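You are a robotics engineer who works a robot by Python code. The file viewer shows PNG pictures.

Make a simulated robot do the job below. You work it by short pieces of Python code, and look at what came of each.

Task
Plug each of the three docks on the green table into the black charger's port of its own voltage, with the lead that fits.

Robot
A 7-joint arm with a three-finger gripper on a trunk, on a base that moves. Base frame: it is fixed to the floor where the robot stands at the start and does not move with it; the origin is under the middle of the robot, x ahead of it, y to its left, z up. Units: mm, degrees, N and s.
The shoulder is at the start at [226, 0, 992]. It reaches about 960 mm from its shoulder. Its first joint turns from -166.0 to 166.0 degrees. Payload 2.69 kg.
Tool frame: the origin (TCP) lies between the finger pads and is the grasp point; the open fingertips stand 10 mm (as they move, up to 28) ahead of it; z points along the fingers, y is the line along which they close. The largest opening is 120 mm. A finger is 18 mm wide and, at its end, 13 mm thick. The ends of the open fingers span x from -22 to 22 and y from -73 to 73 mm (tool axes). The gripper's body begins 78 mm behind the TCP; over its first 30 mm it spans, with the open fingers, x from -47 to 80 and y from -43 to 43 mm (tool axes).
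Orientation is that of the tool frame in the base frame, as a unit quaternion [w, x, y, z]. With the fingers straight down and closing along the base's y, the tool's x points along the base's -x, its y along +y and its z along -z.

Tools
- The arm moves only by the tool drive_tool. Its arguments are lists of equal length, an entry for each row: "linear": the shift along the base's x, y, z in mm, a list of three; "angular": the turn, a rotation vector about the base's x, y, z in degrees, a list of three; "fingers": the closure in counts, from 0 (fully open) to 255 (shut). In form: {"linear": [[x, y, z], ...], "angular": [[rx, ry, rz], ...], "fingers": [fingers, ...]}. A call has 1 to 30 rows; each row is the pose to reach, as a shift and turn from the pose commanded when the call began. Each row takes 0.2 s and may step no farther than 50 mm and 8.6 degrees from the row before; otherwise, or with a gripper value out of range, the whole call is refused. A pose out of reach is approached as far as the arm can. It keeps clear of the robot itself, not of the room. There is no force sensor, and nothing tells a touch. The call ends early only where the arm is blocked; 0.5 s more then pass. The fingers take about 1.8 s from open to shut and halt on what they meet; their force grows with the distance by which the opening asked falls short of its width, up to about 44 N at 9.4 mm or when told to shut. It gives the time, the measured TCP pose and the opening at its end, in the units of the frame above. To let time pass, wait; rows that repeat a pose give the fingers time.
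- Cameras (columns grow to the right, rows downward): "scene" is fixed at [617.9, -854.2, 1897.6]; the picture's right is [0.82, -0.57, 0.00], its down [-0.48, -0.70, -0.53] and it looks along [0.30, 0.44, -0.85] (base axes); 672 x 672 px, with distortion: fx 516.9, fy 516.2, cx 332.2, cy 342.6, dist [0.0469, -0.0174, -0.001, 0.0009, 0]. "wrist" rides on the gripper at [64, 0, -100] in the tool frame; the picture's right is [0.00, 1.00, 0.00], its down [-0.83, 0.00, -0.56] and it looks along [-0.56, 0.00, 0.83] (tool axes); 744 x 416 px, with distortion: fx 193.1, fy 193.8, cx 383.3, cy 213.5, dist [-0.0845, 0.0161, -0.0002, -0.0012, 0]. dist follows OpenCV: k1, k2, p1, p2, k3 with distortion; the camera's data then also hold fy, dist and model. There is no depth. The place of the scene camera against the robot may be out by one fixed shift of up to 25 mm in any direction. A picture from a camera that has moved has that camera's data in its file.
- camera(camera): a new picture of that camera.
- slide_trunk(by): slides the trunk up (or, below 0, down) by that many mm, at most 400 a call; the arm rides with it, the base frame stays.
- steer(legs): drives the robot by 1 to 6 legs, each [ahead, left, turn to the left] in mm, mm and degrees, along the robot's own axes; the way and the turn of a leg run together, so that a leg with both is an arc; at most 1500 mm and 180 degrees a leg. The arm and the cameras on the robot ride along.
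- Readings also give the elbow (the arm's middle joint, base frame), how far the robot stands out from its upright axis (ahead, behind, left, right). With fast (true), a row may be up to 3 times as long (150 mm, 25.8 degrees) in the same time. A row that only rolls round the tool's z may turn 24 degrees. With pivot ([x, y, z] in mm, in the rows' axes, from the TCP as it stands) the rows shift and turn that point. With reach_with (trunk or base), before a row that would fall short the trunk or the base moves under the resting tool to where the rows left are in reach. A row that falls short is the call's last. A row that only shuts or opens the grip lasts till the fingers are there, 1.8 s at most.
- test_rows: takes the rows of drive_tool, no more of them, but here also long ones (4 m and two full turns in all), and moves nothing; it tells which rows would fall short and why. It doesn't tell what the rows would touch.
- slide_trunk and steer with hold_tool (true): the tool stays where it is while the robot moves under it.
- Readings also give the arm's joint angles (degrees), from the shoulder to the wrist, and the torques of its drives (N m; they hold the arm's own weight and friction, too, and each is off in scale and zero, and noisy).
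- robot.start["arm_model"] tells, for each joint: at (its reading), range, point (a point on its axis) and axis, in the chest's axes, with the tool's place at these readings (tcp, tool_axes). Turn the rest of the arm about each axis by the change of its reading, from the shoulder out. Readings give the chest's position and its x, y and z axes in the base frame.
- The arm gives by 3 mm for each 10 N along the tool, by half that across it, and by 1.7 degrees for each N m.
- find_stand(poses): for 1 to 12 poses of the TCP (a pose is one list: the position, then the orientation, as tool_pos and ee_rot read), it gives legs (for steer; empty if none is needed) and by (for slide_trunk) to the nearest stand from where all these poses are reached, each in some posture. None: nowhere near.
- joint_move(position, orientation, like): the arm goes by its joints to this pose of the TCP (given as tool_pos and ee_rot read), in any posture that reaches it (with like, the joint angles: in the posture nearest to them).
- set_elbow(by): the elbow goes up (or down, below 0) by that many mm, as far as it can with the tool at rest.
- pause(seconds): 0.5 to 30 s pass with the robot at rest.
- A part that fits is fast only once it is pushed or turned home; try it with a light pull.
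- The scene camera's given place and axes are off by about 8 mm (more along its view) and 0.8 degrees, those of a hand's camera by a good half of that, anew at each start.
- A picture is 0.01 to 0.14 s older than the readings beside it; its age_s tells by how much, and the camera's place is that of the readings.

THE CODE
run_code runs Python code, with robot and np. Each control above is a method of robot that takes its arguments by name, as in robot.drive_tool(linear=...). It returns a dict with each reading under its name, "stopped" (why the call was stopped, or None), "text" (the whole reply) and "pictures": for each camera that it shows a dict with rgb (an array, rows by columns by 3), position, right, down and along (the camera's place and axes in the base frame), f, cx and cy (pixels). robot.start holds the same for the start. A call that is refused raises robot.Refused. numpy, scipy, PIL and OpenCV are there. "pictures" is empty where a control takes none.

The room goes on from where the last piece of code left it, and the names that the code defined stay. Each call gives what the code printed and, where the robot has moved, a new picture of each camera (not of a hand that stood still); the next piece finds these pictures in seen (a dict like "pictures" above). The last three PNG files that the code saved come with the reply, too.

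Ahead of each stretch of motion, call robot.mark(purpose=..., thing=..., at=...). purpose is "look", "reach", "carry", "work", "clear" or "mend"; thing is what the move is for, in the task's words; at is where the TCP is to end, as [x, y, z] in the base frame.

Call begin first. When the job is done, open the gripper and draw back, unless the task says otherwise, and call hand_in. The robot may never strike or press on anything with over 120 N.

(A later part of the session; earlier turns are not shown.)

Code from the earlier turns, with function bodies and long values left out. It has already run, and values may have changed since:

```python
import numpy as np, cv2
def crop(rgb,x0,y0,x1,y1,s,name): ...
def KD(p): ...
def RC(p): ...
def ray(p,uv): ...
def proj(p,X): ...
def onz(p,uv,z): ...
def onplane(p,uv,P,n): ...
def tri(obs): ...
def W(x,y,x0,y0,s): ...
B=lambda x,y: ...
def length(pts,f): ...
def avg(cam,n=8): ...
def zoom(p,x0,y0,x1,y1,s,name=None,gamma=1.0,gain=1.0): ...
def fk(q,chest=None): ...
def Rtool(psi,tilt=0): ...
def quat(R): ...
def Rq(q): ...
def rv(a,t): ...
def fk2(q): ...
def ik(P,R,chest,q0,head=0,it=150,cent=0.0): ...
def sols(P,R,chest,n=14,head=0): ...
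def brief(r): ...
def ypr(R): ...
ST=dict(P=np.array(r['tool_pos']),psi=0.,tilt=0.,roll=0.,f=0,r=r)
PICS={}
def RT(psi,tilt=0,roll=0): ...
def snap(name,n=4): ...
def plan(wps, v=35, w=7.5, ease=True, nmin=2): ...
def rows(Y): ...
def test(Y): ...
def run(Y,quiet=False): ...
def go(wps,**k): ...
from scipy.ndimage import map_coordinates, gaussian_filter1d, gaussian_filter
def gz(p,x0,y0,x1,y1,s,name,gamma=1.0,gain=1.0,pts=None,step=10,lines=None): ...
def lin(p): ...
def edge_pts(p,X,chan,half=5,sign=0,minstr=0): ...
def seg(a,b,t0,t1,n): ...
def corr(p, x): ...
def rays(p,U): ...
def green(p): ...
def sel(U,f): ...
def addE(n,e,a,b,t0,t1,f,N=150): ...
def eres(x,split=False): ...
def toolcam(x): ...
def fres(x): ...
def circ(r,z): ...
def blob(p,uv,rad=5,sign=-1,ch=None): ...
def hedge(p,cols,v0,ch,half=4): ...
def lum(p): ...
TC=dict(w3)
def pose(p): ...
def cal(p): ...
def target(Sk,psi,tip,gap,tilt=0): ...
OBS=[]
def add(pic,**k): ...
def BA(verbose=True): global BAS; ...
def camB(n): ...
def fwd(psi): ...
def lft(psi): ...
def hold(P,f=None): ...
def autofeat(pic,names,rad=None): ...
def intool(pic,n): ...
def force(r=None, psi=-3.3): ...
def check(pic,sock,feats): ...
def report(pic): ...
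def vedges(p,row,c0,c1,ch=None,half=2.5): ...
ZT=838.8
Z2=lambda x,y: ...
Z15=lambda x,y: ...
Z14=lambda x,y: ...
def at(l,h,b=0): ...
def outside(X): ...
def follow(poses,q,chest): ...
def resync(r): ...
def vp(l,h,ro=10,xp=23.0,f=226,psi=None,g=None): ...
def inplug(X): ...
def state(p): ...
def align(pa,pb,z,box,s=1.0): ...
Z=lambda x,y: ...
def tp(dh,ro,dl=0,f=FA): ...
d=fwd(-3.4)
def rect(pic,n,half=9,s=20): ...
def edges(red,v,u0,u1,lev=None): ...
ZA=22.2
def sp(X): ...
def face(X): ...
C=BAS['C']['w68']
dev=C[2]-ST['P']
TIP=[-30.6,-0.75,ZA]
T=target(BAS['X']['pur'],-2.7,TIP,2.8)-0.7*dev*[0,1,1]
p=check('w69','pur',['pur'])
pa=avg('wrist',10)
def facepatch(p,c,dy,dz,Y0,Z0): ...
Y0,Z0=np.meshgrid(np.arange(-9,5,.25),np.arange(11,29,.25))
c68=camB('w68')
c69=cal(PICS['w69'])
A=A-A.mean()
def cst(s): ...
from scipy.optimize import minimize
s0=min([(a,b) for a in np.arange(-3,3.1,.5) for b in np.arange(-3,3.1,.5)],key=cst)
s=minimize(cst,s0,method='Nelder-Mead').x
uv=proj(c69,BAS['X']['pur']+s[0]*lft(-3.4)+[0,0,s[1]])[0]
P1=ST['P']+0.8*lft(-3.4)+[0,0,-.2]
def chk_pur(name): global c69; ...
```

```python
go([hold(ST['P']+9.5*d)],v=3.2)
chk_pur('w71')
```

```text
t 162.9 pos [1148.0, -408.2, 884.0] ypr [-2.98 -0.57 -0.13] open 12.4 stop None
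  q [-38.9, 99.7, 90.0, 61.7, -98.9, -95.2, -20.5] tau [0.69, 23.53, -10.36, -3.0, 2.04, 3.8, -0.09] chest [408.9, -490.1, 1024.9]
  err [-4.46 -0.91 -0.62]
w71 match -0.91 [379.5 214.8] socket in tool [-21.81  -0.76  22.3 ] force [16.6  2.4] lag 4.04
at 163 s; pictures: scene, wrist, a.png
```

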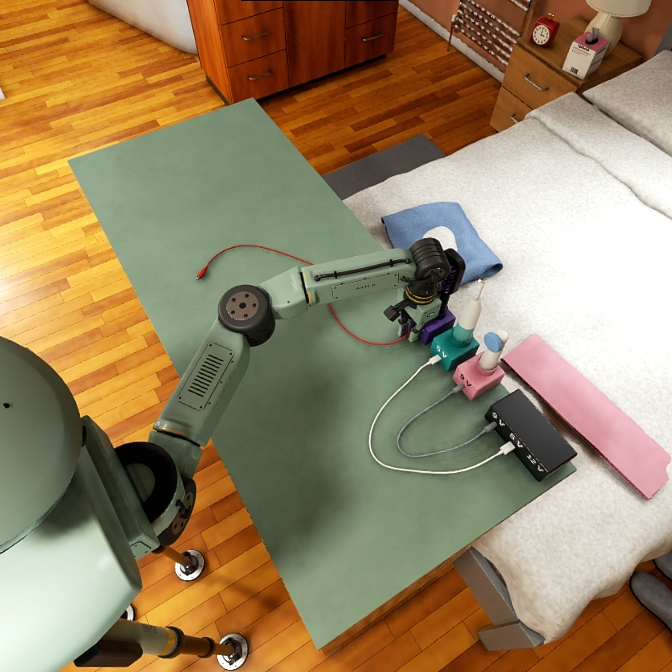

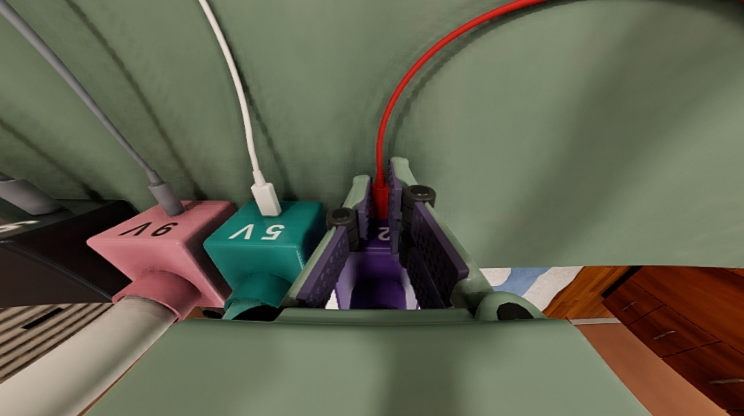

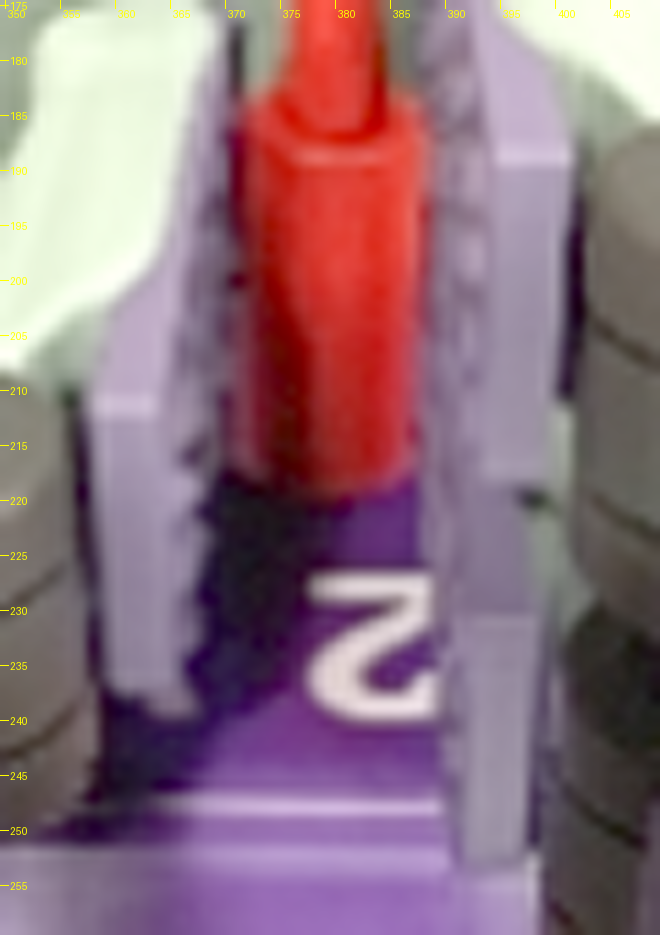

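```python
robot.mark(purpose='work',thing="light pull on the red lead's plug in the purple dock",at=(ST['P']-8*d).tolist())
go([hold(ST['P']-8*d)],v=4)
chk_pur('w72')
sc=avg('scene',8)
gz(sc,185,235,265,295,11,'b.png',step=5)
```

```text
t 163.7 pos [1147.7, -408.2, 883.6] ypr [-3.09  0.23 -0.11] open 12.4 stop None
  q [-39.9, 99.7, 89.5, 63.5, -98.6, -94.5, -21.3] tau [-1.5, 20.67, -7.95, -0.64, 0.2, -1.13, -0.09] chest [410.4, -489.5, 1024.3]
  err [ 3.22 -1.38 -1.02]
w72 match -0.91 [379.5 214.8] socket in tool [-21.6   -0.69  21.88] force [-3.8  2.3] lag -3.8
at 164 s; pictures: scene, wrist, a.png, b.png
```

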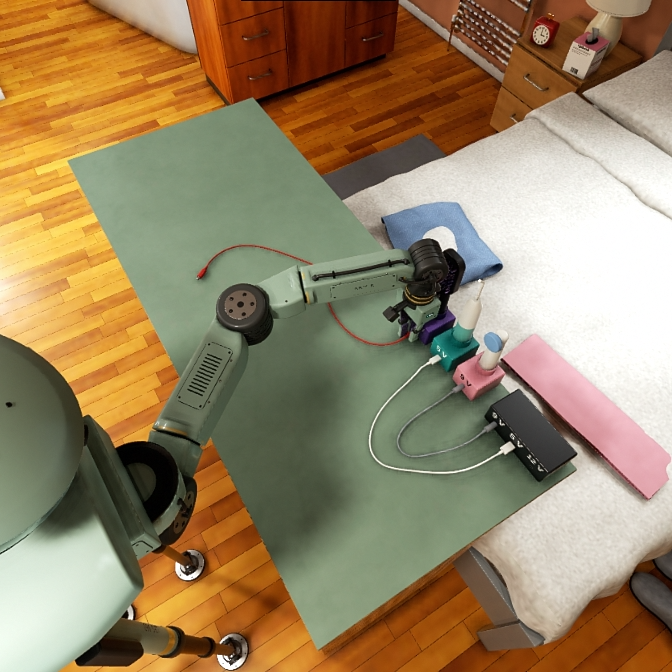

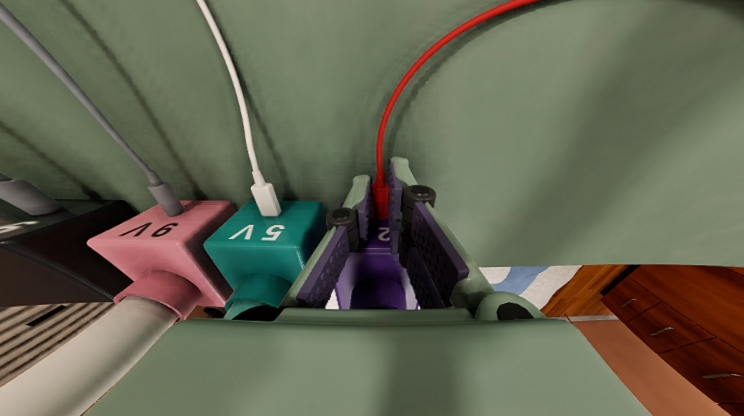

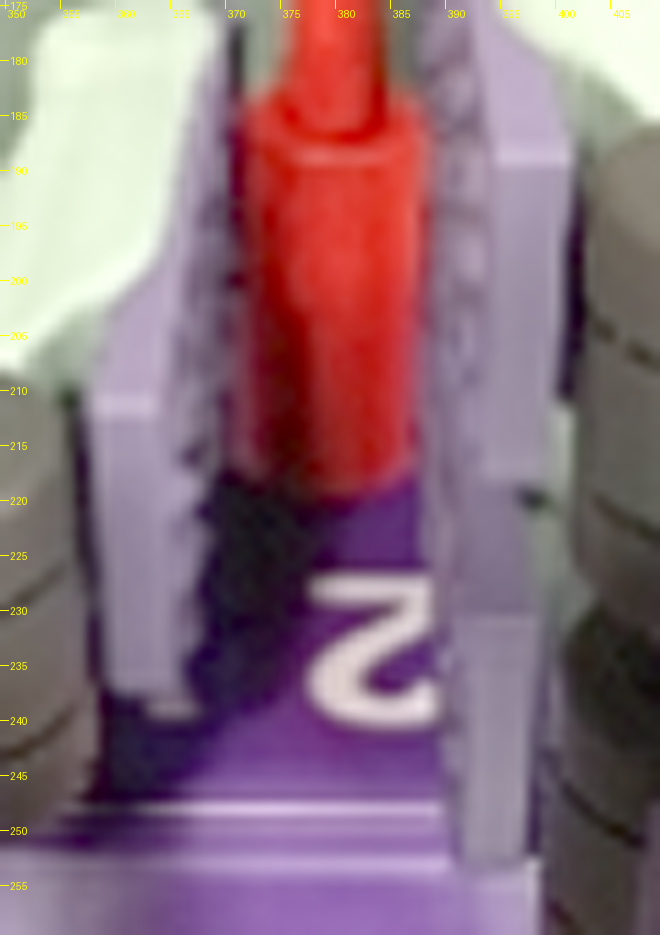

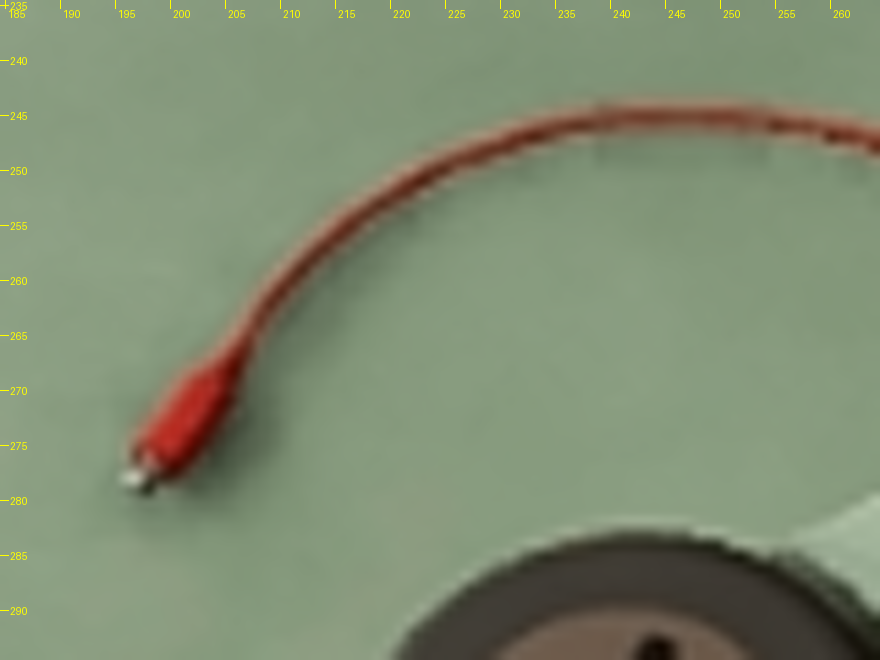

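```python
a=onz(sc,[198.7,276.2],ZT+6).ravel();b=onz(sc,[203.8,269.3],ZT+6).ravel();t=onz(sc,[197,278.5],ZT+6).ravel();e=onz(sc,[206.8,265.5],ZT+4).ravel()
print(a,b,t,e,np.degrees(np.arctan2(*(a-b)[[1,0]])),np.degrees(np.arctan2(*(t-e)[[1,0]])))
# the same camera on the first red plug, which the wrist camera put at shoulder (909.8,41.5), rear (909.9,67.5)
print(onz(sc,[228.3,261.8],ZT+6),onz(sc,[223.5,255.2],ZT+6))
am=robot.start['arm_model']
print([j['range'] for j in am['joints']] if 'joints' in am else am)
print(ST['r']['text'])
```

```text
[817.17  49.8  844.8 ] [838.7   63.14 844.8 ] [810.08  45.4  844.8 ] [851.59  72.07 842.8 ] -148.2073310074138 -147.27915517540296
[903.91  49.81 844.8 ] [904.36  77.28 844.8 ]
{'at': [6.0, 116.12, 65.17, 98.07, -120.92, -108.1, -114.98], 'range': [[-164.0, 164.0], [-66.0, 124.0], [-147.0, 147.0], [2.0, 147.0], [-164.0, 164.0], [-115.0, 115.0], [-172.0, 172.0]], 'point': [[100.0, 0.0, 100.0], [100.0, 0.0, 0.0], [196.4, -10.1, 47.5], [411.6, -64.9, 171.8], [395.2, -171.8, 224.9], [296.9, -382.7, 301.2], [297.0, -382.7, 231.2]], 'axis': [[0.0, 0.0, -1.0], [-0.1045, -0.9945, 0.0], [0.8929, -0.0939, 0.4403], [0.3535, -0.4595, -0.8148], [-0.4014, -0.8613, 0.3115], [-0.9065, 0.4222, -0.0008], [0.0003, -0.0011, -1.0]], 'slides': [False, False, False, False, False, False, False], 'tcp': [297.0, -382.9, 65.8], 'tool_axes': [[-1.0, -0.0002, -0.0003], [-0.0002, 1.0, -0.0011], [0.0003, -0.0011, -1.0]]}
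time_s: 163.7
tool_pos: [1147.7, -408.2, 883.6]
ee_rot: [0.002, 0.027, 1.0, -0.001]
opening: 12.4
joint angles: [-39.9, 99.7, 89.5, 63.5, -98.6, -94.5, -21.3]
joint torques: [-1.5, 20.67, -7.95, -0.64, 0.2, -1.13, -0.09]
elbow: [805.7, -292.5, 1087.3]
joints allow a turn about the tool's z of: [190.0, -150.0]
trunk travel left (down, up): [-603.0, 10.0]
robot x, y, heading: [282.7, -489.7, -0.3]
stands out: [911.0, 306.0, 306.0, 306.0]
chest position: [410.4, -489.5, 1024.3]
chest axes: [[1.0, -0.0057, -0.0002], [0.0057, 1.0, 0.0001], [0.0002, -0.0001, 1.0]]
at 164 s; pictures: none, as the robot has not moved
```

```python
P0=ST['P'].copy();Pn=P0+3*d
for ps in (-148,-144,-140):
    wps=[[*(Pn-12*d+[0,0,24]),-3,0,0,198],[1070,-350,935,-25,0,0,192],[930,-110,940,-100,0,0,185],[855,45,912,ps+4,0,0,185],[842,53,900,ps,0,0,185],[842,53,867.5,ps,0,0,198]]
    Y=plan(wps,v=45,w=8.2);print(ps,len(Y));test(Y)
```

```text
-148 21
would fall short: row 21 (row 21: joint 7 at its end (1 is at the shoulder); short by 11.0 mm and 0.0 degrees; another posture of the arm reaches the last pose; with reach_with the robot looks for a place from which the rows are in reach)
-144 20
every row is in reach
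-140 20
every row is in reach
at 164 s; pictures: scene, wrist
```

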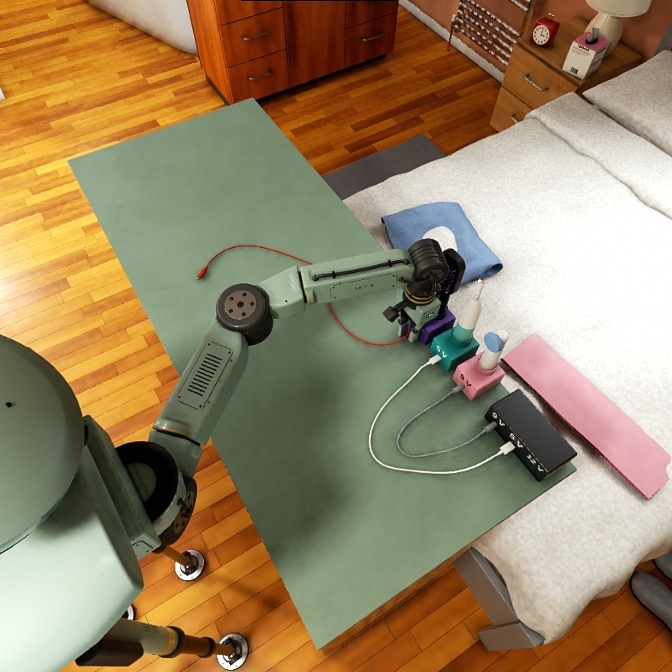

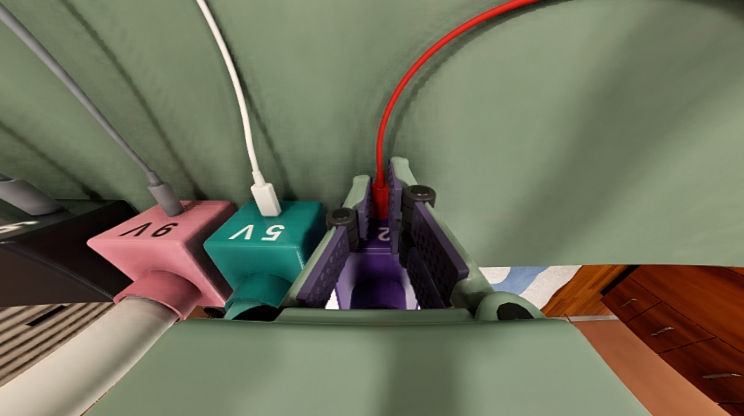

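```python
robot.mark(purpose='clear',thing="red lead's plug in the purple dock",at=(Pn-10*d+[0,0,24]).tolist())
run([hold(Pn,203)],quiet=True)
robot.mark(purpose='reach',thing="red lead's free plug, for the charger's 12 V port",at=[841,55,900])
wps=[[*(Pn-10*d+[0,0,24]),-3,0,0,198],[1070,-350,935,-25,0,0,192],[930,-110,938,-100,0,0,185],[853,44,912,-139,0,0,185],[841,55,900,-143,0,0,185]]
Y=plan(wps,v=45,w=8);Y=np.vstack([(np.r_[ST['P'],ST['psi'],0,0,ST['f']]+Y[0])/2,Y])
run(Y)
p=snap('w73');c=cal(p)
gz(p,340,155,420,235,12,'a.png',step=5)
sc=avg('scene',6)
gz(sc,380,290,550,490,5,'b.png')
```

```text
t 169.1 pos [840.9, 55.4, 899.7] ypr [-143.02   -0.14    0.29] open 33.3 stop None
  q [-91.3, 95.6, 81.0, 64.1, -91.4, -100.3, 169.3] tau [1.1, 22.33, -9.34, 1.0, 0.04, 0.01, -0.07] chest [410.0, -489.6, 1029.1]
  err [-0.1  0.4 -0.3]
at 169 s; pictures: scene, wrist, a.png, b.png
```

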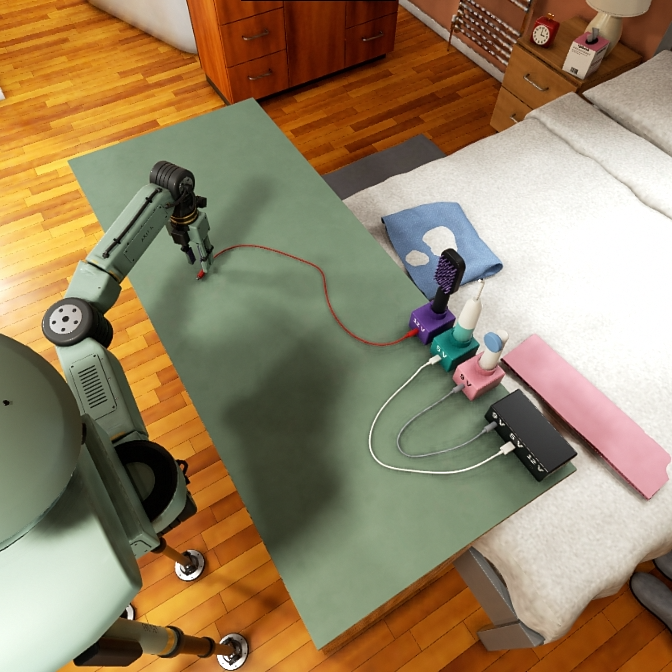

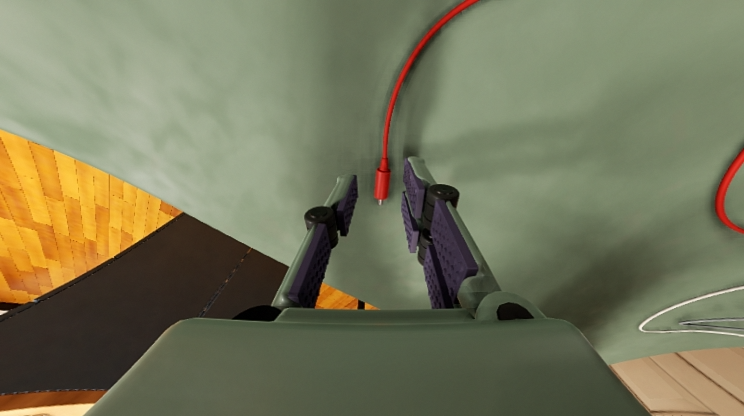

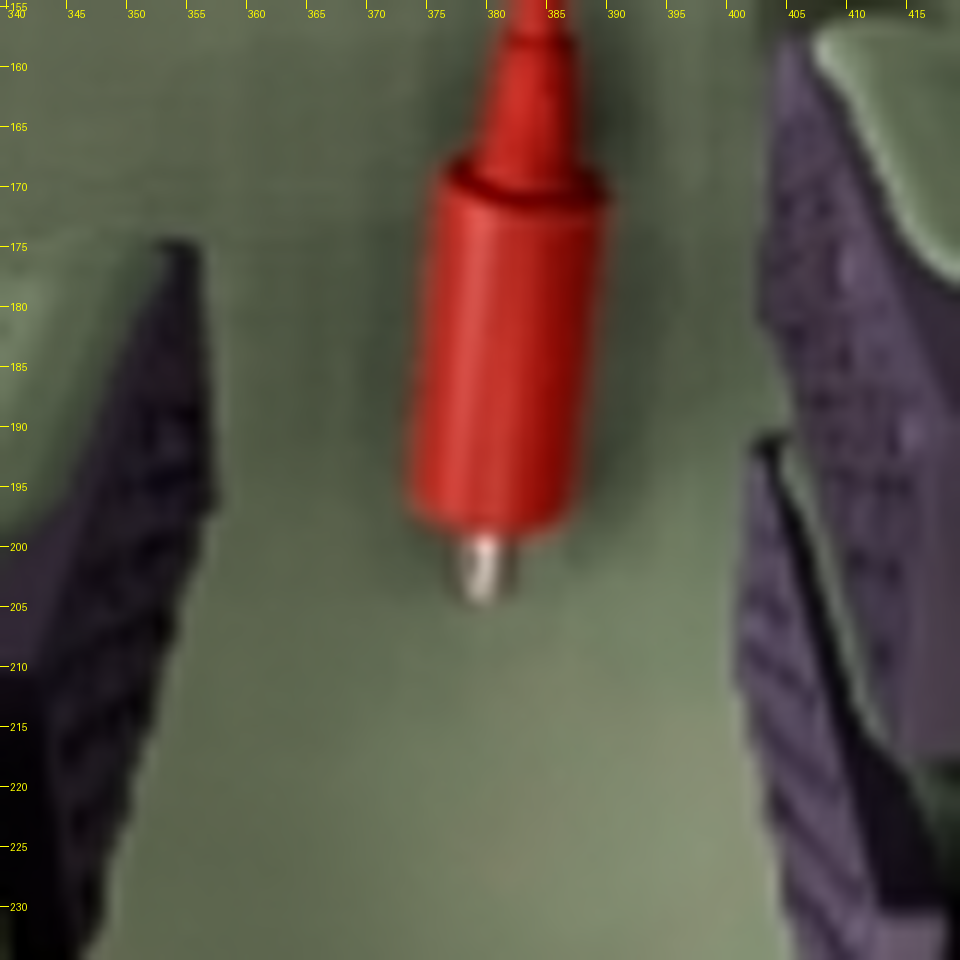

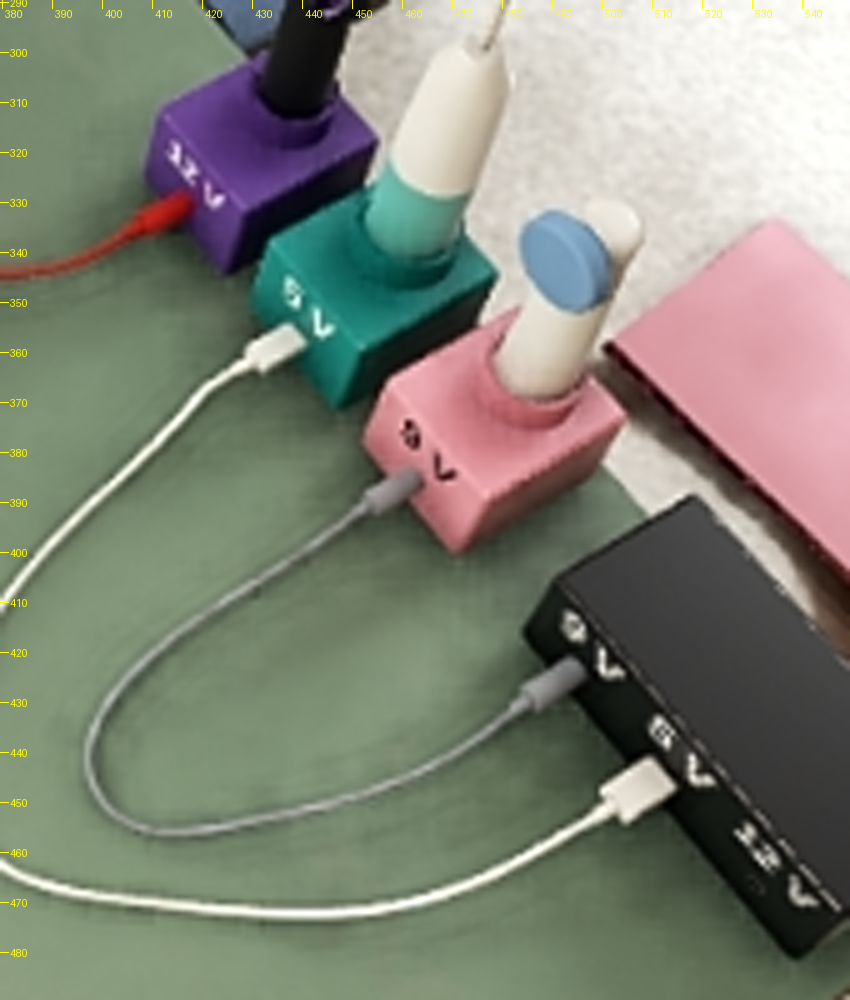

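```python
rgb=p['rgb'].astype(float);red=rgb[...,0]-rgb[...,1];pts=[]
for v in range(174,196,2):
    l,r=edges(red,v,368,396);Aa=onz(c,[(l+r)/2,v],ZT+6).ravel();pts.append(Aa)
pts=np.array(pts);u=np.linalg.svd(pts-pts.mean(0))[2][0];u*=np.sign(u@fwd(-143));hd=np.degrees(np.arctan2(u[1],u[0]))
ft=onz(c,[380.0,199.2],ZT+12).ravel();rt=onz(c,[382.8,172],ZT+12).ravel()
print('heading',hd,'mid',pts.mean(0),'front top',ft,'rear top',rt,np.linalg.norm(ft-rt))
mid=pts.mean(0)+u*(((ft+rt)/2-pts.mean(0))@u);L=26.2
for ps in (-146,-145,-144,-143):
    G=mid-(22.9-L/2)*fwd(ps);G[2]=867.2
    Y=plan([[*(G[:2]*.85+.15*ST['P'][:2]),884,ps,0,0,194],[*G,ps,0,0,198]],v=14);print(ps,G);test(Y)
```

```text
heading -147.7875647029275 mid [832.61  48.06 844.8 ] front top [822.3   41.88 850.8 ] rear top [844.25  55.53 850.8 ] 25.842091080776207
-146 [841.5   54.03 867.2 ]
every row is in reach
-145 [841.4   54.17 867.2 ]
every row is in reach
-144 [841.31  54.31 867.2 ]
every row is in reach
-143 [841.2   54.45 867.2 ]
every row is in reach
at 169 s; pictures: scene, wrist
```

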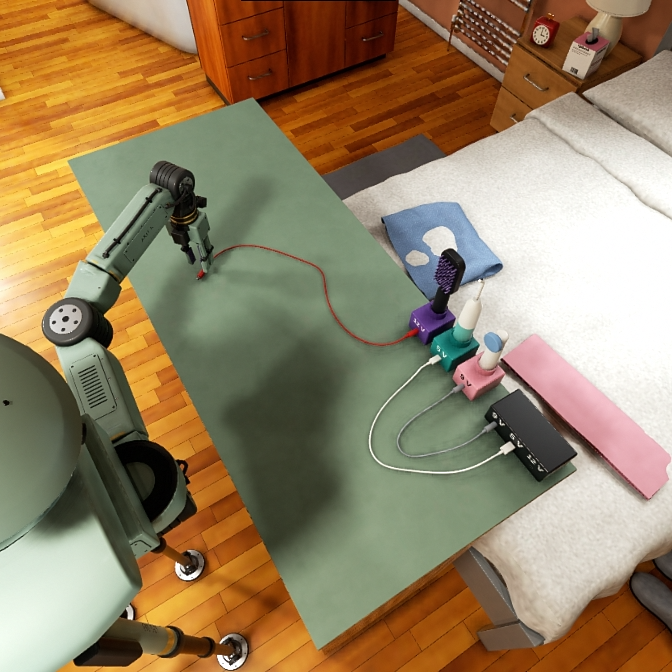

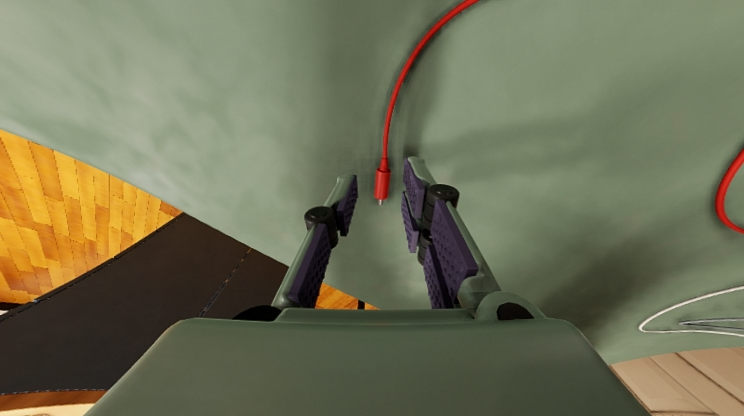

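```python
ps=-145;G=mid-(22.9-L/2)*fwd(ps);G[2]=867.2
robot.mark(purpose='reach',thing="red lead's free plug, for the charger's 12 V port",at=G.tolist())
go([[*(G[:2]*.85+.15*ST['P'][:2]),884,-144.3,0,0,194],[*G,ps,0,0,198]],v=14)
p=snap('w74');c=cal(p)
gz(p,340,160,420,240,12,'a.png',step=5)
```

```text
t 170.6 pos [841.5, 54.1, 869.0] ypr [-144.98   -0.07    0.14] open 26.7 stop None
  q [-91.9, 93.7, 83.2, 66.1, -90.7, -97.7, 170.1] tau [0.74, 20.88, -8.91, 0.61, 0.07, 0.12, -0.07] chest [408.7, -490.2, 1026.4]
  err [ 0.1  -0.07  1.8 ]
at 171 s; pictures: scene, wrist, a.png
```

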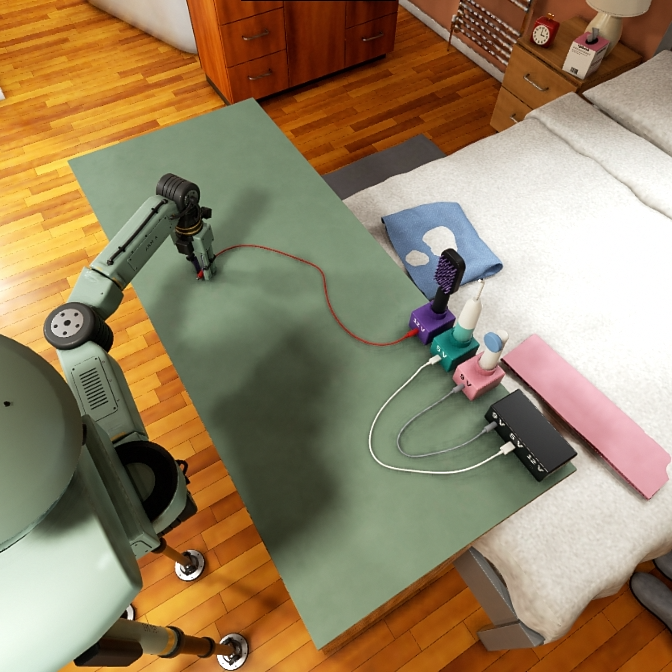

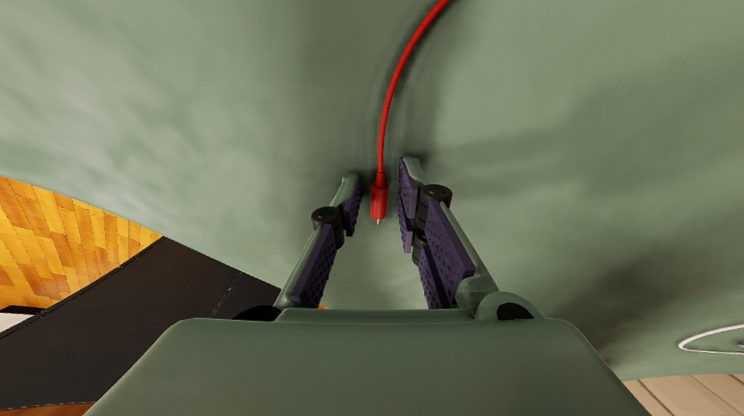

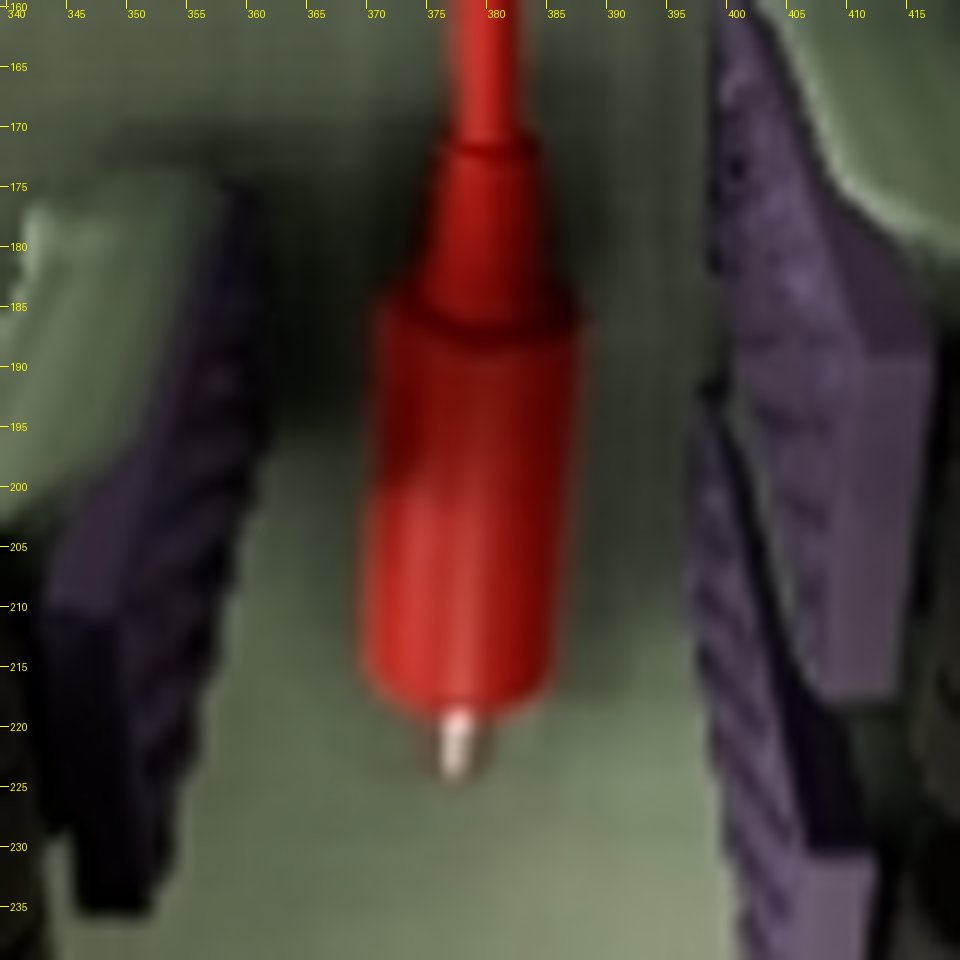

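```python
G2=G+[0,0,-.3]
run([hold(G2,219),hold(G2,240),hold(G2,240)])
p=snap('w75');c=cal(p)
gz(p,340,160,420,240,12,'a.png',step=5,gamma=.8)
# the lead's course, for planning the carry
sc=avg('scene',4)
cord=[(207,265),(220,251),(244,245),(270,249),(300,259),(320,268),(326,290),(331,312),(345,332),(365,343),(385,344),(402,338)]
print(np.array([onz(sc,u_,ZT+2).ravel() for u_ in cord]).round())
wl=[(428,363),(400,389),(378,413),(369,440),(378,463),(410,470),(450,472),(480,465),(500,453)]
print(np.array([onz(sc,u_,ZT+2).ravel() for u_ in wl]).round())
```

```text
t 171.7 pos [839.0, 53.7, 867.3] ypr [-144.98   -0.07    0.14] open 12.7 stop None
  q [-92.1, 93.6, 83.2, 66.2, -90.6, -97.7, 170.2] tau [0.61, 20.74, -8.78, 0.91, 0.02, -0.03, -0.03] chest [408.7, -490.1, 1026.4]
  err [-2.4  -0.47  0.4 ]
[[ 853.   75.  841.]
 [ 905.   99.  841.]
 [ 969.   82.  841.]
 [1020.   30.  841.]
 [1068.  -46.  841.]
 [1094. -102.  841.]
 [1067. -171.  841.]
 [1038. -236.  841.]
 [1033. -304.  841.]
 [1054. -357.  841.]
 [1092. -387.  841.]
 [1136. -397.  841.]]
[[1143. -486.  841.]
 [1046. -502.  841.]
 [ 969. -521.  841.]
 [ 915. -561.  841.]
 [ 900. -612.  841.]
 [ 946. -661.  841.]
 [1012. -711.  841.]
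 [1073. -735.  841.]
 [1126. -739.  841.]]
at 172 s; pictures: scene, wrist, a.png
```

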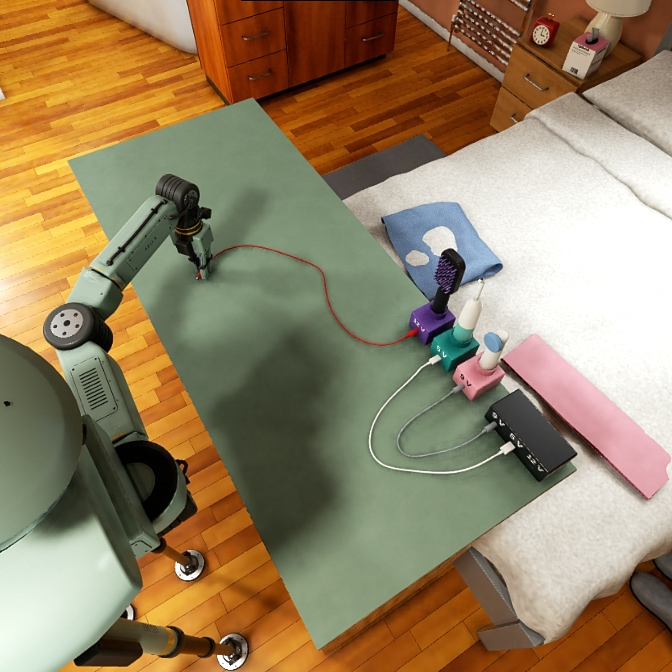

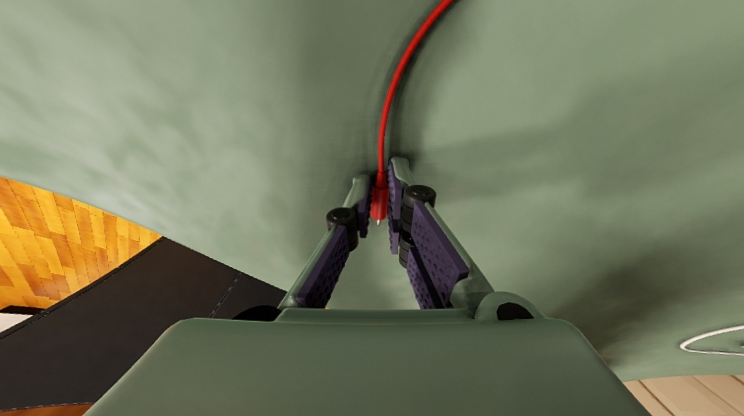

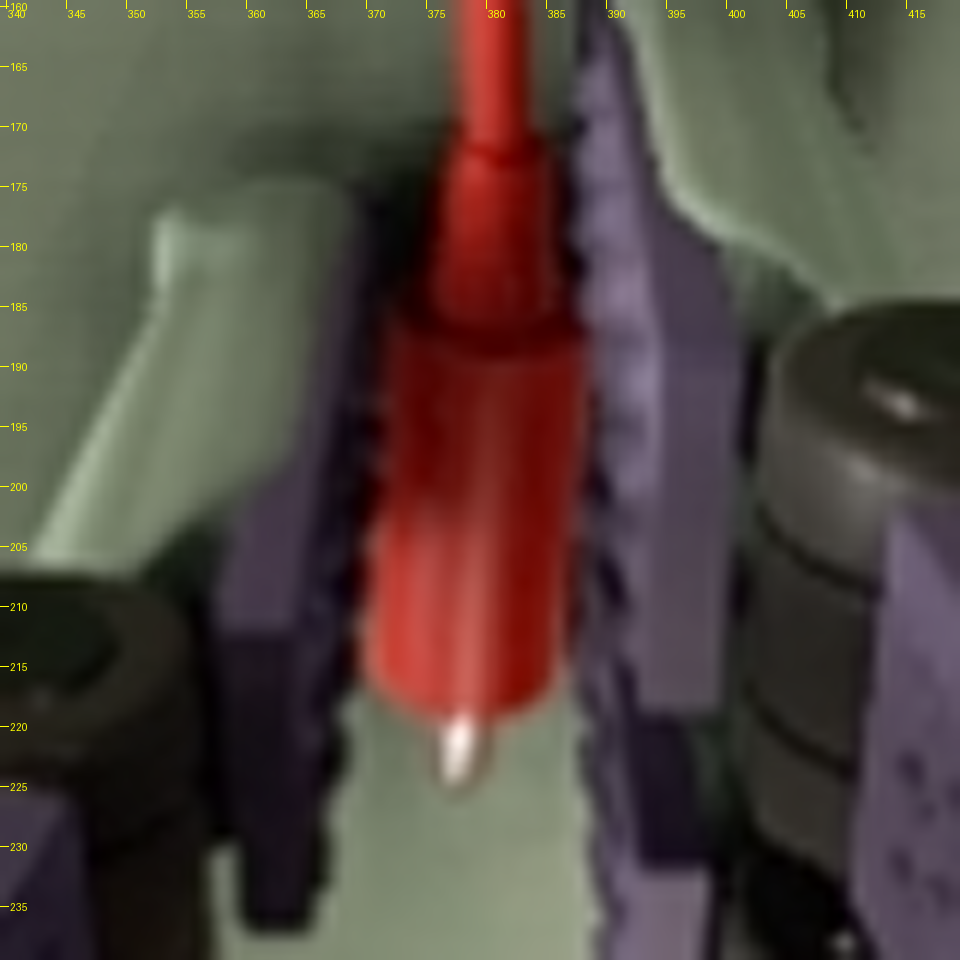

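```python
ZA=22.5
def plugpose(p,ZA):
    rgb=p['rgb'].astype(float);rel=gaussian_filter(rgb[...,0]/(rgb[...,1]+rgb[...,2]+20),.4);pts=[]
    for v in range(190,215,2):
        l,r=edges(rel,v,367,391,lev=0.85);A_=onz(TC,[(l+r)/2,v],ZA).ravel();pts.append([*A_[:2],np.linalg.norm(onz(TC,[l,v],ZA)-onz(TC,[r,v],ZA))])
    pts=np.array(pts);k=np.polyfit(pts[:,0],pts[:,1],1);return pts.round(2),-np.degrees(np.arctan(k[0])),np.polyval(k,-30.7)
print(plugpose(p,ZA));print(plugpose(PICS['w68'],22.2)[1:])
print('shoulder',onz(TC,[378,219.8],ZA-6),'rear',onz(TC,[380.3,188.8],ZA-6),'tip',onz(TC,[377.8,225.8],ZA-2.75))
Sk=BAS['X']['c12'];TIP=[-30.7,-1.7,ZA]
T=target(Sk,-0.6,TIP,0)-25*d;print(T)
wps=[[836,42,893,-141,0,0,240],[822,-110,920,-112,0,0,240],[825,-350,930,-85,0,0,240],[865,-600,930,-58,0,0,240],[965,-750,918,-26,0,0,240],[1055,-785,893,-6,0,0,240],[*T,-0.6,0,0,240]]
Y=plan(wps,v=40);print(len(Y));test(Y)
```

```text
(array([[ -0.67,  -0.24,  12.62],
       [ -2.28,  -0.17,  12.77],
       [ -3.91,  -0.2 ,  13.  ],
       [ -5.56,  -0.37,  13.05],
       [ -7.23,  -0.33,  12.91],
       [ -8.92,  -0.61,  13.48],
       [-10.64,  -1.  ,  13.38],
       [-12.38,  -0.99,  13.36],
       [-14.14,  -1.11,  13.9 ],
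       [-15.92,  -1.28,  14.19],
       [-17.73,  -1.12,  13.86],
       [-19.56,  -1.08,  13.42],
       [-21.42,  -1.79,  13.74]]), np.float64(-4.033308356242654), np.float64(-2.194246302996754))
(np.float64(-0.21315706104239374), np.float64(-0.13943742079415117))
shoulder [-22.61  -1.48  16.5 ] rear [ 3.32  0.2  16.5 ] tip [-30.82  -1.74  19.75]
[1090.19 -789.71  885.74]
27
every row is in reach
at 172 s; pictures: scene, wrist
```

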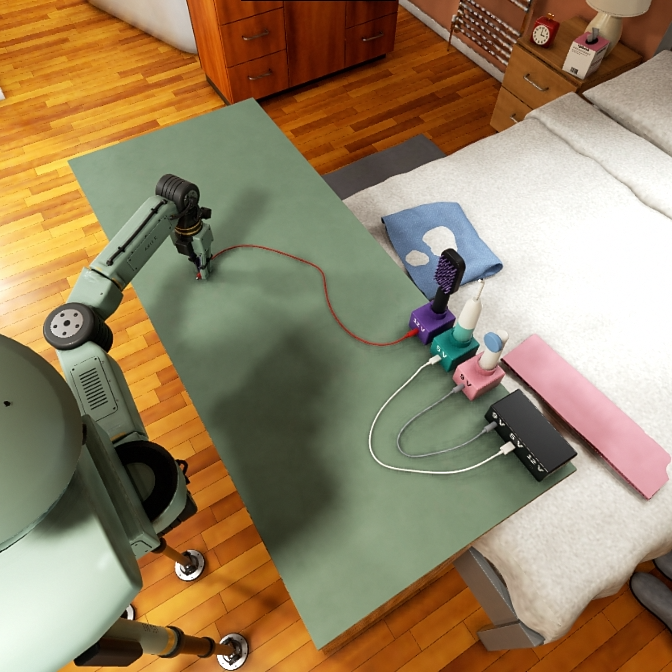

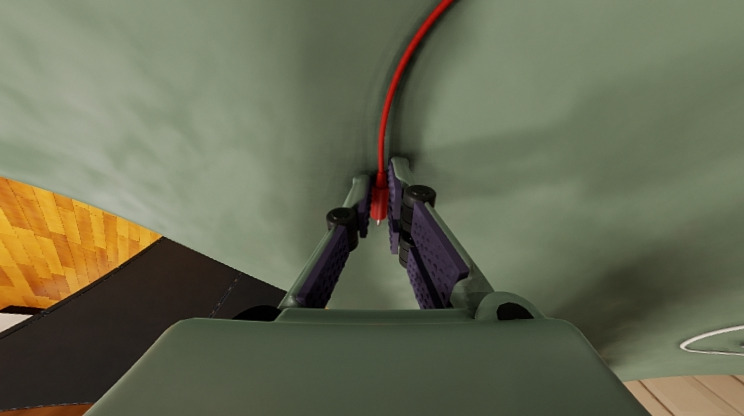

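```python
TIP=[-30.8,-1.8,ZA];T=target(Sk,-0.3,TIP,0)-25*d
wps[-1]=[*T,-0.3,0,0,240]
robot.mark(purpose='carry',thing="red lead's plug to the charger's 12 V port",at=T.tolist())
run(plan(wps,v=38))
p=check('w76','c12',['c12'])
gz(p,320,170,440,290,8,'a.png',gamma=.7,pts=proj(camB('w76'),BAS['X']['c12']))
print(plugpose(p,ZA)[1:])
```

```text
t 177.8 pos [1090.7, -789.3, 882.4] ypr [-0.46 -0.12  0.23] open 12.7 stop None
  q [-2.8, 103.8, 98.3, 59.6, -106.0, -90.1, -55.7] tau [0.23, 22.96, -9.07, -1.93, 0.05, 0.09, -0.08] chest [410.3, -489.7, 1027.4]
  err [ 0.62  0.47 -3.34]
w76 socket in tool [-55.07  -3.96  19.38] force [ 0.4 -0.2] lag -0.84
(np.float64(-4.229710231074807), np.float64(-1.7318978313177456))
at 178 s; pictures: scene, wrist, a.png
```

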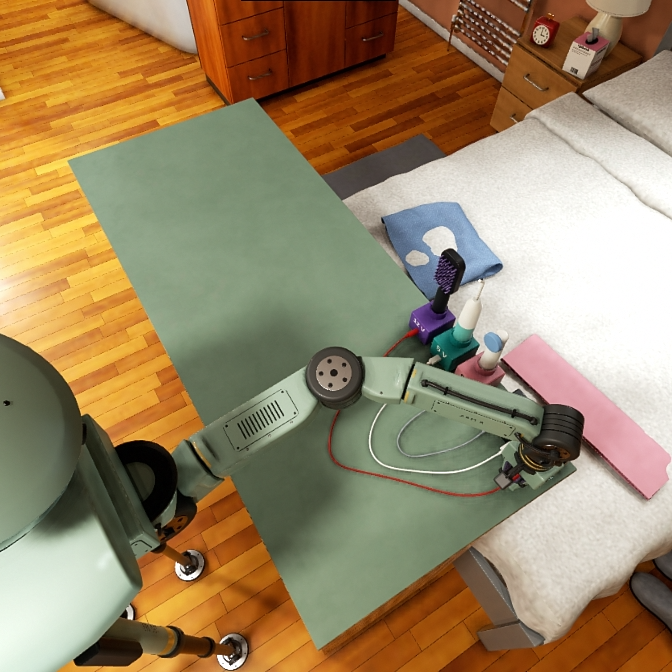

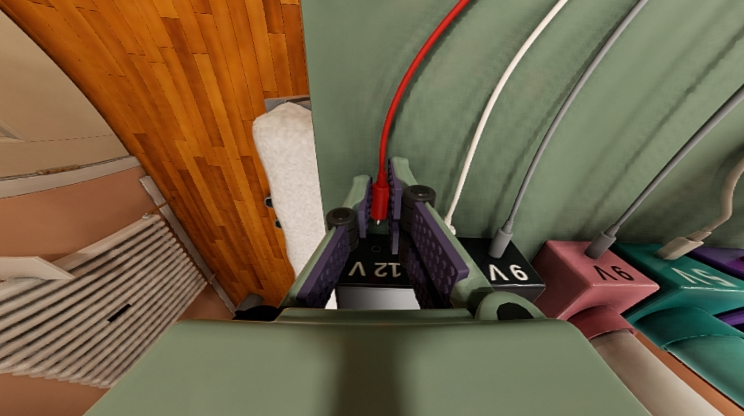

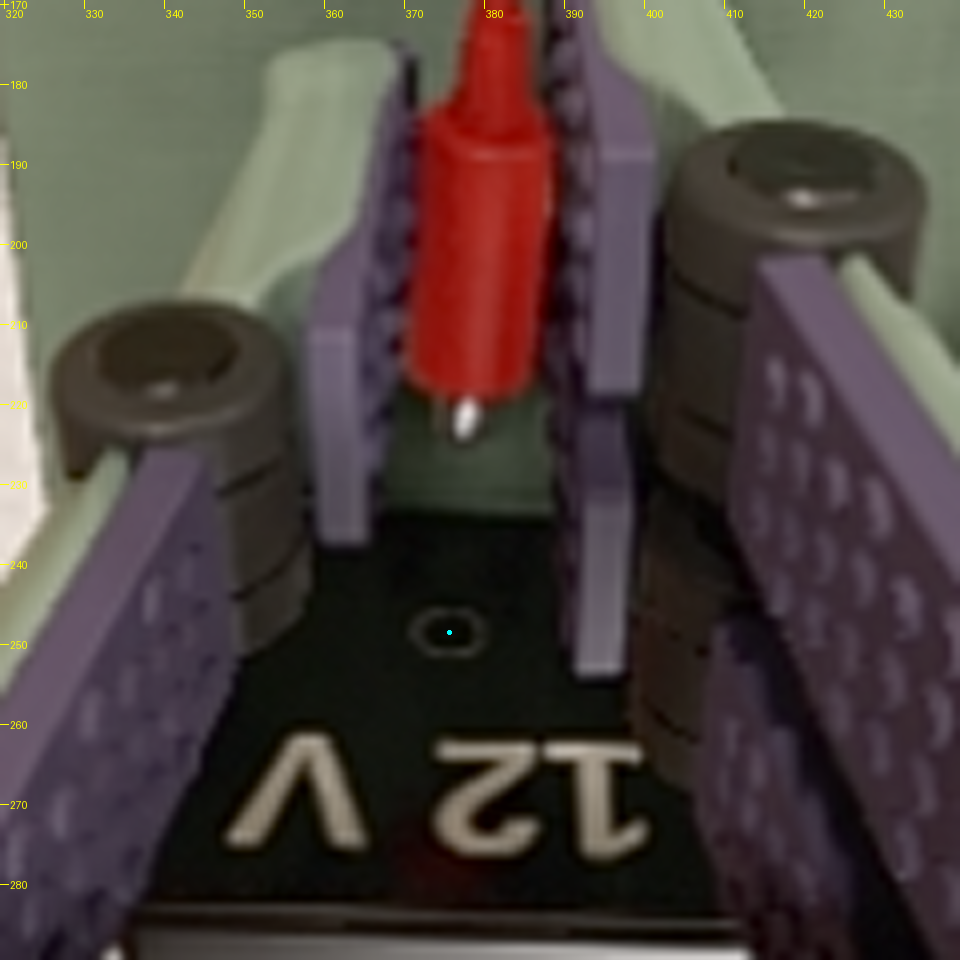

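```python
C=BAS['C']['w76'];dev=C[2]-ST['P'];print('BA pose - commanded',dev.round(2),ypr(C[3]))
print(onz(TC,[377.5,225.3],ZA-2.75))
TIP=[-30.6,-1.9,ZA]
T=target(BAS['X']['c12'],0.2,TIP,0)-3.0*d-0.7*dev*[0,1,0]-0.55*dev*[0,0,1]
print(T)
robot.mark(purpose='carry',thing="red lead's plug to the charger's 12 V port",at=T.tolist())
go([[*T,0.2,0,0,240]],v=9)
p=check('w77','c12',['c12'])
pa=avg('wrist',6)
gz(pa,355,180,405,245,15,'a.png',gamma=.6,pts=proj(camB('w77'),BAS['X']['c12']),step=5)
```

```text
BA pose - commanded [ 0.89  0.79 -3.1 ] [-0.43 -0.11  0.16]
[-30.32  -1.98  19.75]
[1112.36 -791.89  887.35]
t 178.6 pos [1114.0, -791.2, 887.7] ypr [ 0.23 -0.23  0.  ] open 12.7 stop None
  q [1.1, 102.6, 98.3, 50.0, -105.1, -92.0, -51.0] tau [0.35, 23.24, -8.14, -1.19, 0.04, 0.09, -0.02] chest [410.4, -489.9, 1027.4]
  err [1.64 0.69 0.35]
w77 socket in tool [-30.23  -2.2   24.62] force [ 0.4 -0.2] lag -3.23
at 179 s; pictures: scene, wrist, a.png
```

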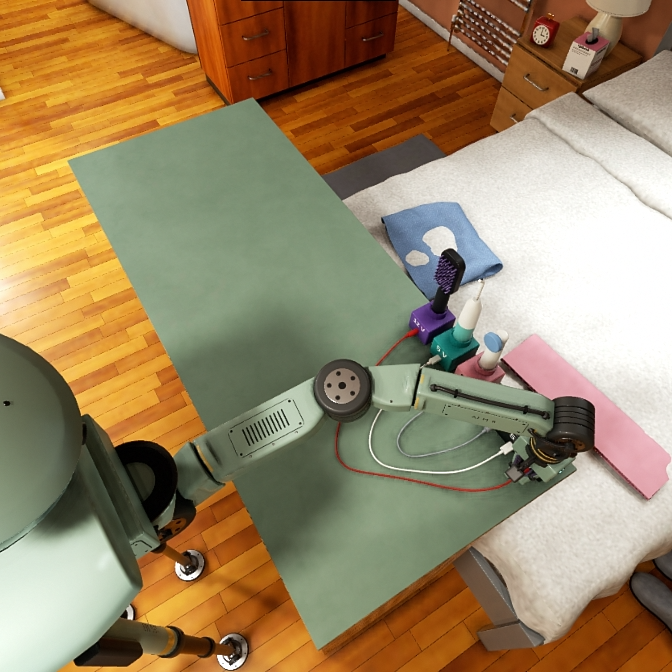

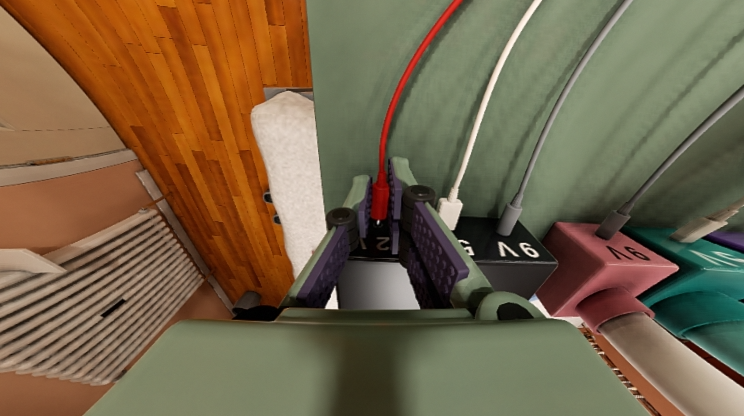

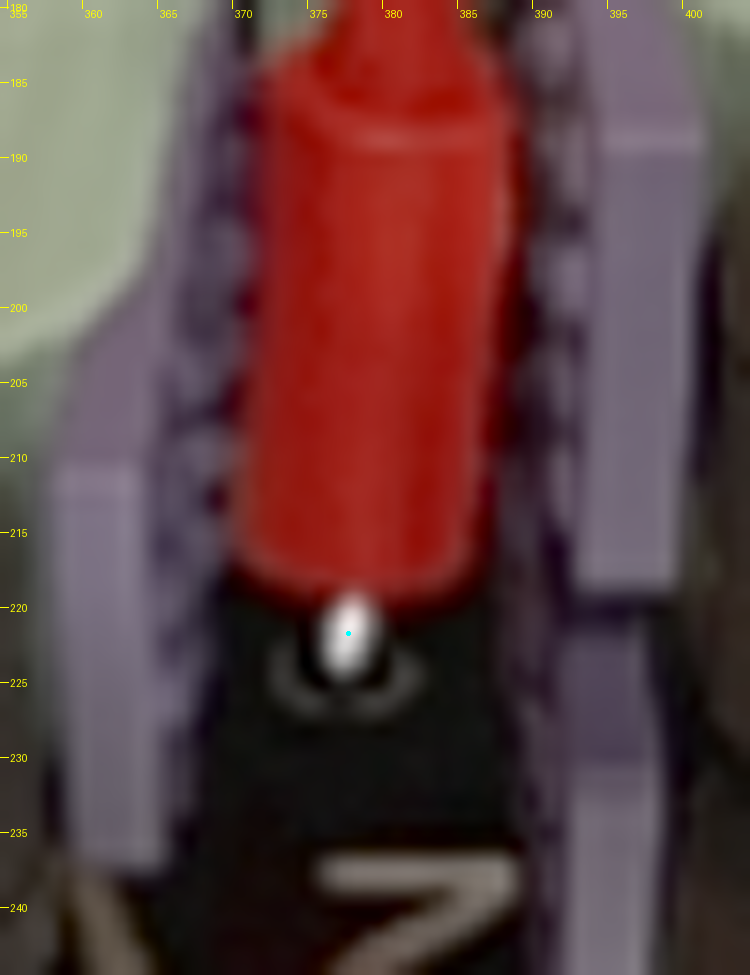

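```python
OBS[:]=[o for o in OBS if o[0]!='w77'];BA(False)
def fp(p,c,n,dy,dz,Y0,Z0):
    Q=BAS['X'][n]+(Y0+dy)[...,None]*lft(-3.4)+(Z0+dz)[...,None]*np.array([0,0,1.]);U=proj(c,Q.reshape(-1,3))
    return map_coordinates(lum(p),[U[:,1],U[:,0]],order=3).reshape(Y0.shape)
Y1,Z1=np.meshgrid(np.arange(-7,7,.25),np.arange(9,27,.25))
A1=fp(PICS['w76'],camB('w76'),'c12',0,0,Y1,Z1);A1=A1-A1.mean()
def chk12(name,new=True):
    pa=avg('wrist',4)
    if new: snap(name)
    cc=cal(PICS[name])
    def cst(s):
        B=fp(pa,cc,'c12',s[0],s[1],Y1,Z1);B=B-B.mean();return -(A1*B).sum()/np.sqrt((A1*A1).sum()*(B*B).sum())
    s0=min([(a,b) for a in np.arange(-3,3.1,.5) for b in np.arange(-3,3.1,.5)],key=cst);s=minimize(cst,s0,method='Nelder-Mead').x
    uv=proj(cc,BAS['X']['c12']+s[0]*lft(-3.4)+[0,0,s[1]])[0];add(name,c12=uv);BA(False)
    print(name,'match',round(cst(s),2),s.round(2),uv.round(1),'socket in tool',intool(name,'c12'),'force',force(),'lag',((ST['P']-BAS['C'][name][2])@d).round(2),'dev',(BAS['C'][name][2]-ST['P']).round(2))
    gz(pa,350,175,410,260,11,'a.png',gamma=.5,gain=1.3,step=5,pts=[uv])
chk12('w77',False)
print([np.round(robot.camera(camera='wrist').get('tool_pos',0),1) for i in range(1)], pose(PICS['w77'])[0])
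# triangulate the port from w76 and w77 for a check
for nm in('w76','w77'): print(nm,pose(PICS[nm])[0],BAS['C'][nm][2].round(2))
```

```text
w77 match -0.97 [0.31 0.45] [377.5 224. ] socket in tool [-32.08  -2.29  23.94] force [ 0.4 -0.2] lag -1.57 dev [ 1.62  0.81 -0.11]
[np.int64(0)] [1114.09 -791.05  887.32]
w76 [1091.12 -789.22  882.8 ] [1090.98 -788.97  882.65]
w77 [1114.09 -791.05  887.32] [1113.99 -791.08  887.24]
at 179 s; pictures: a.png
```

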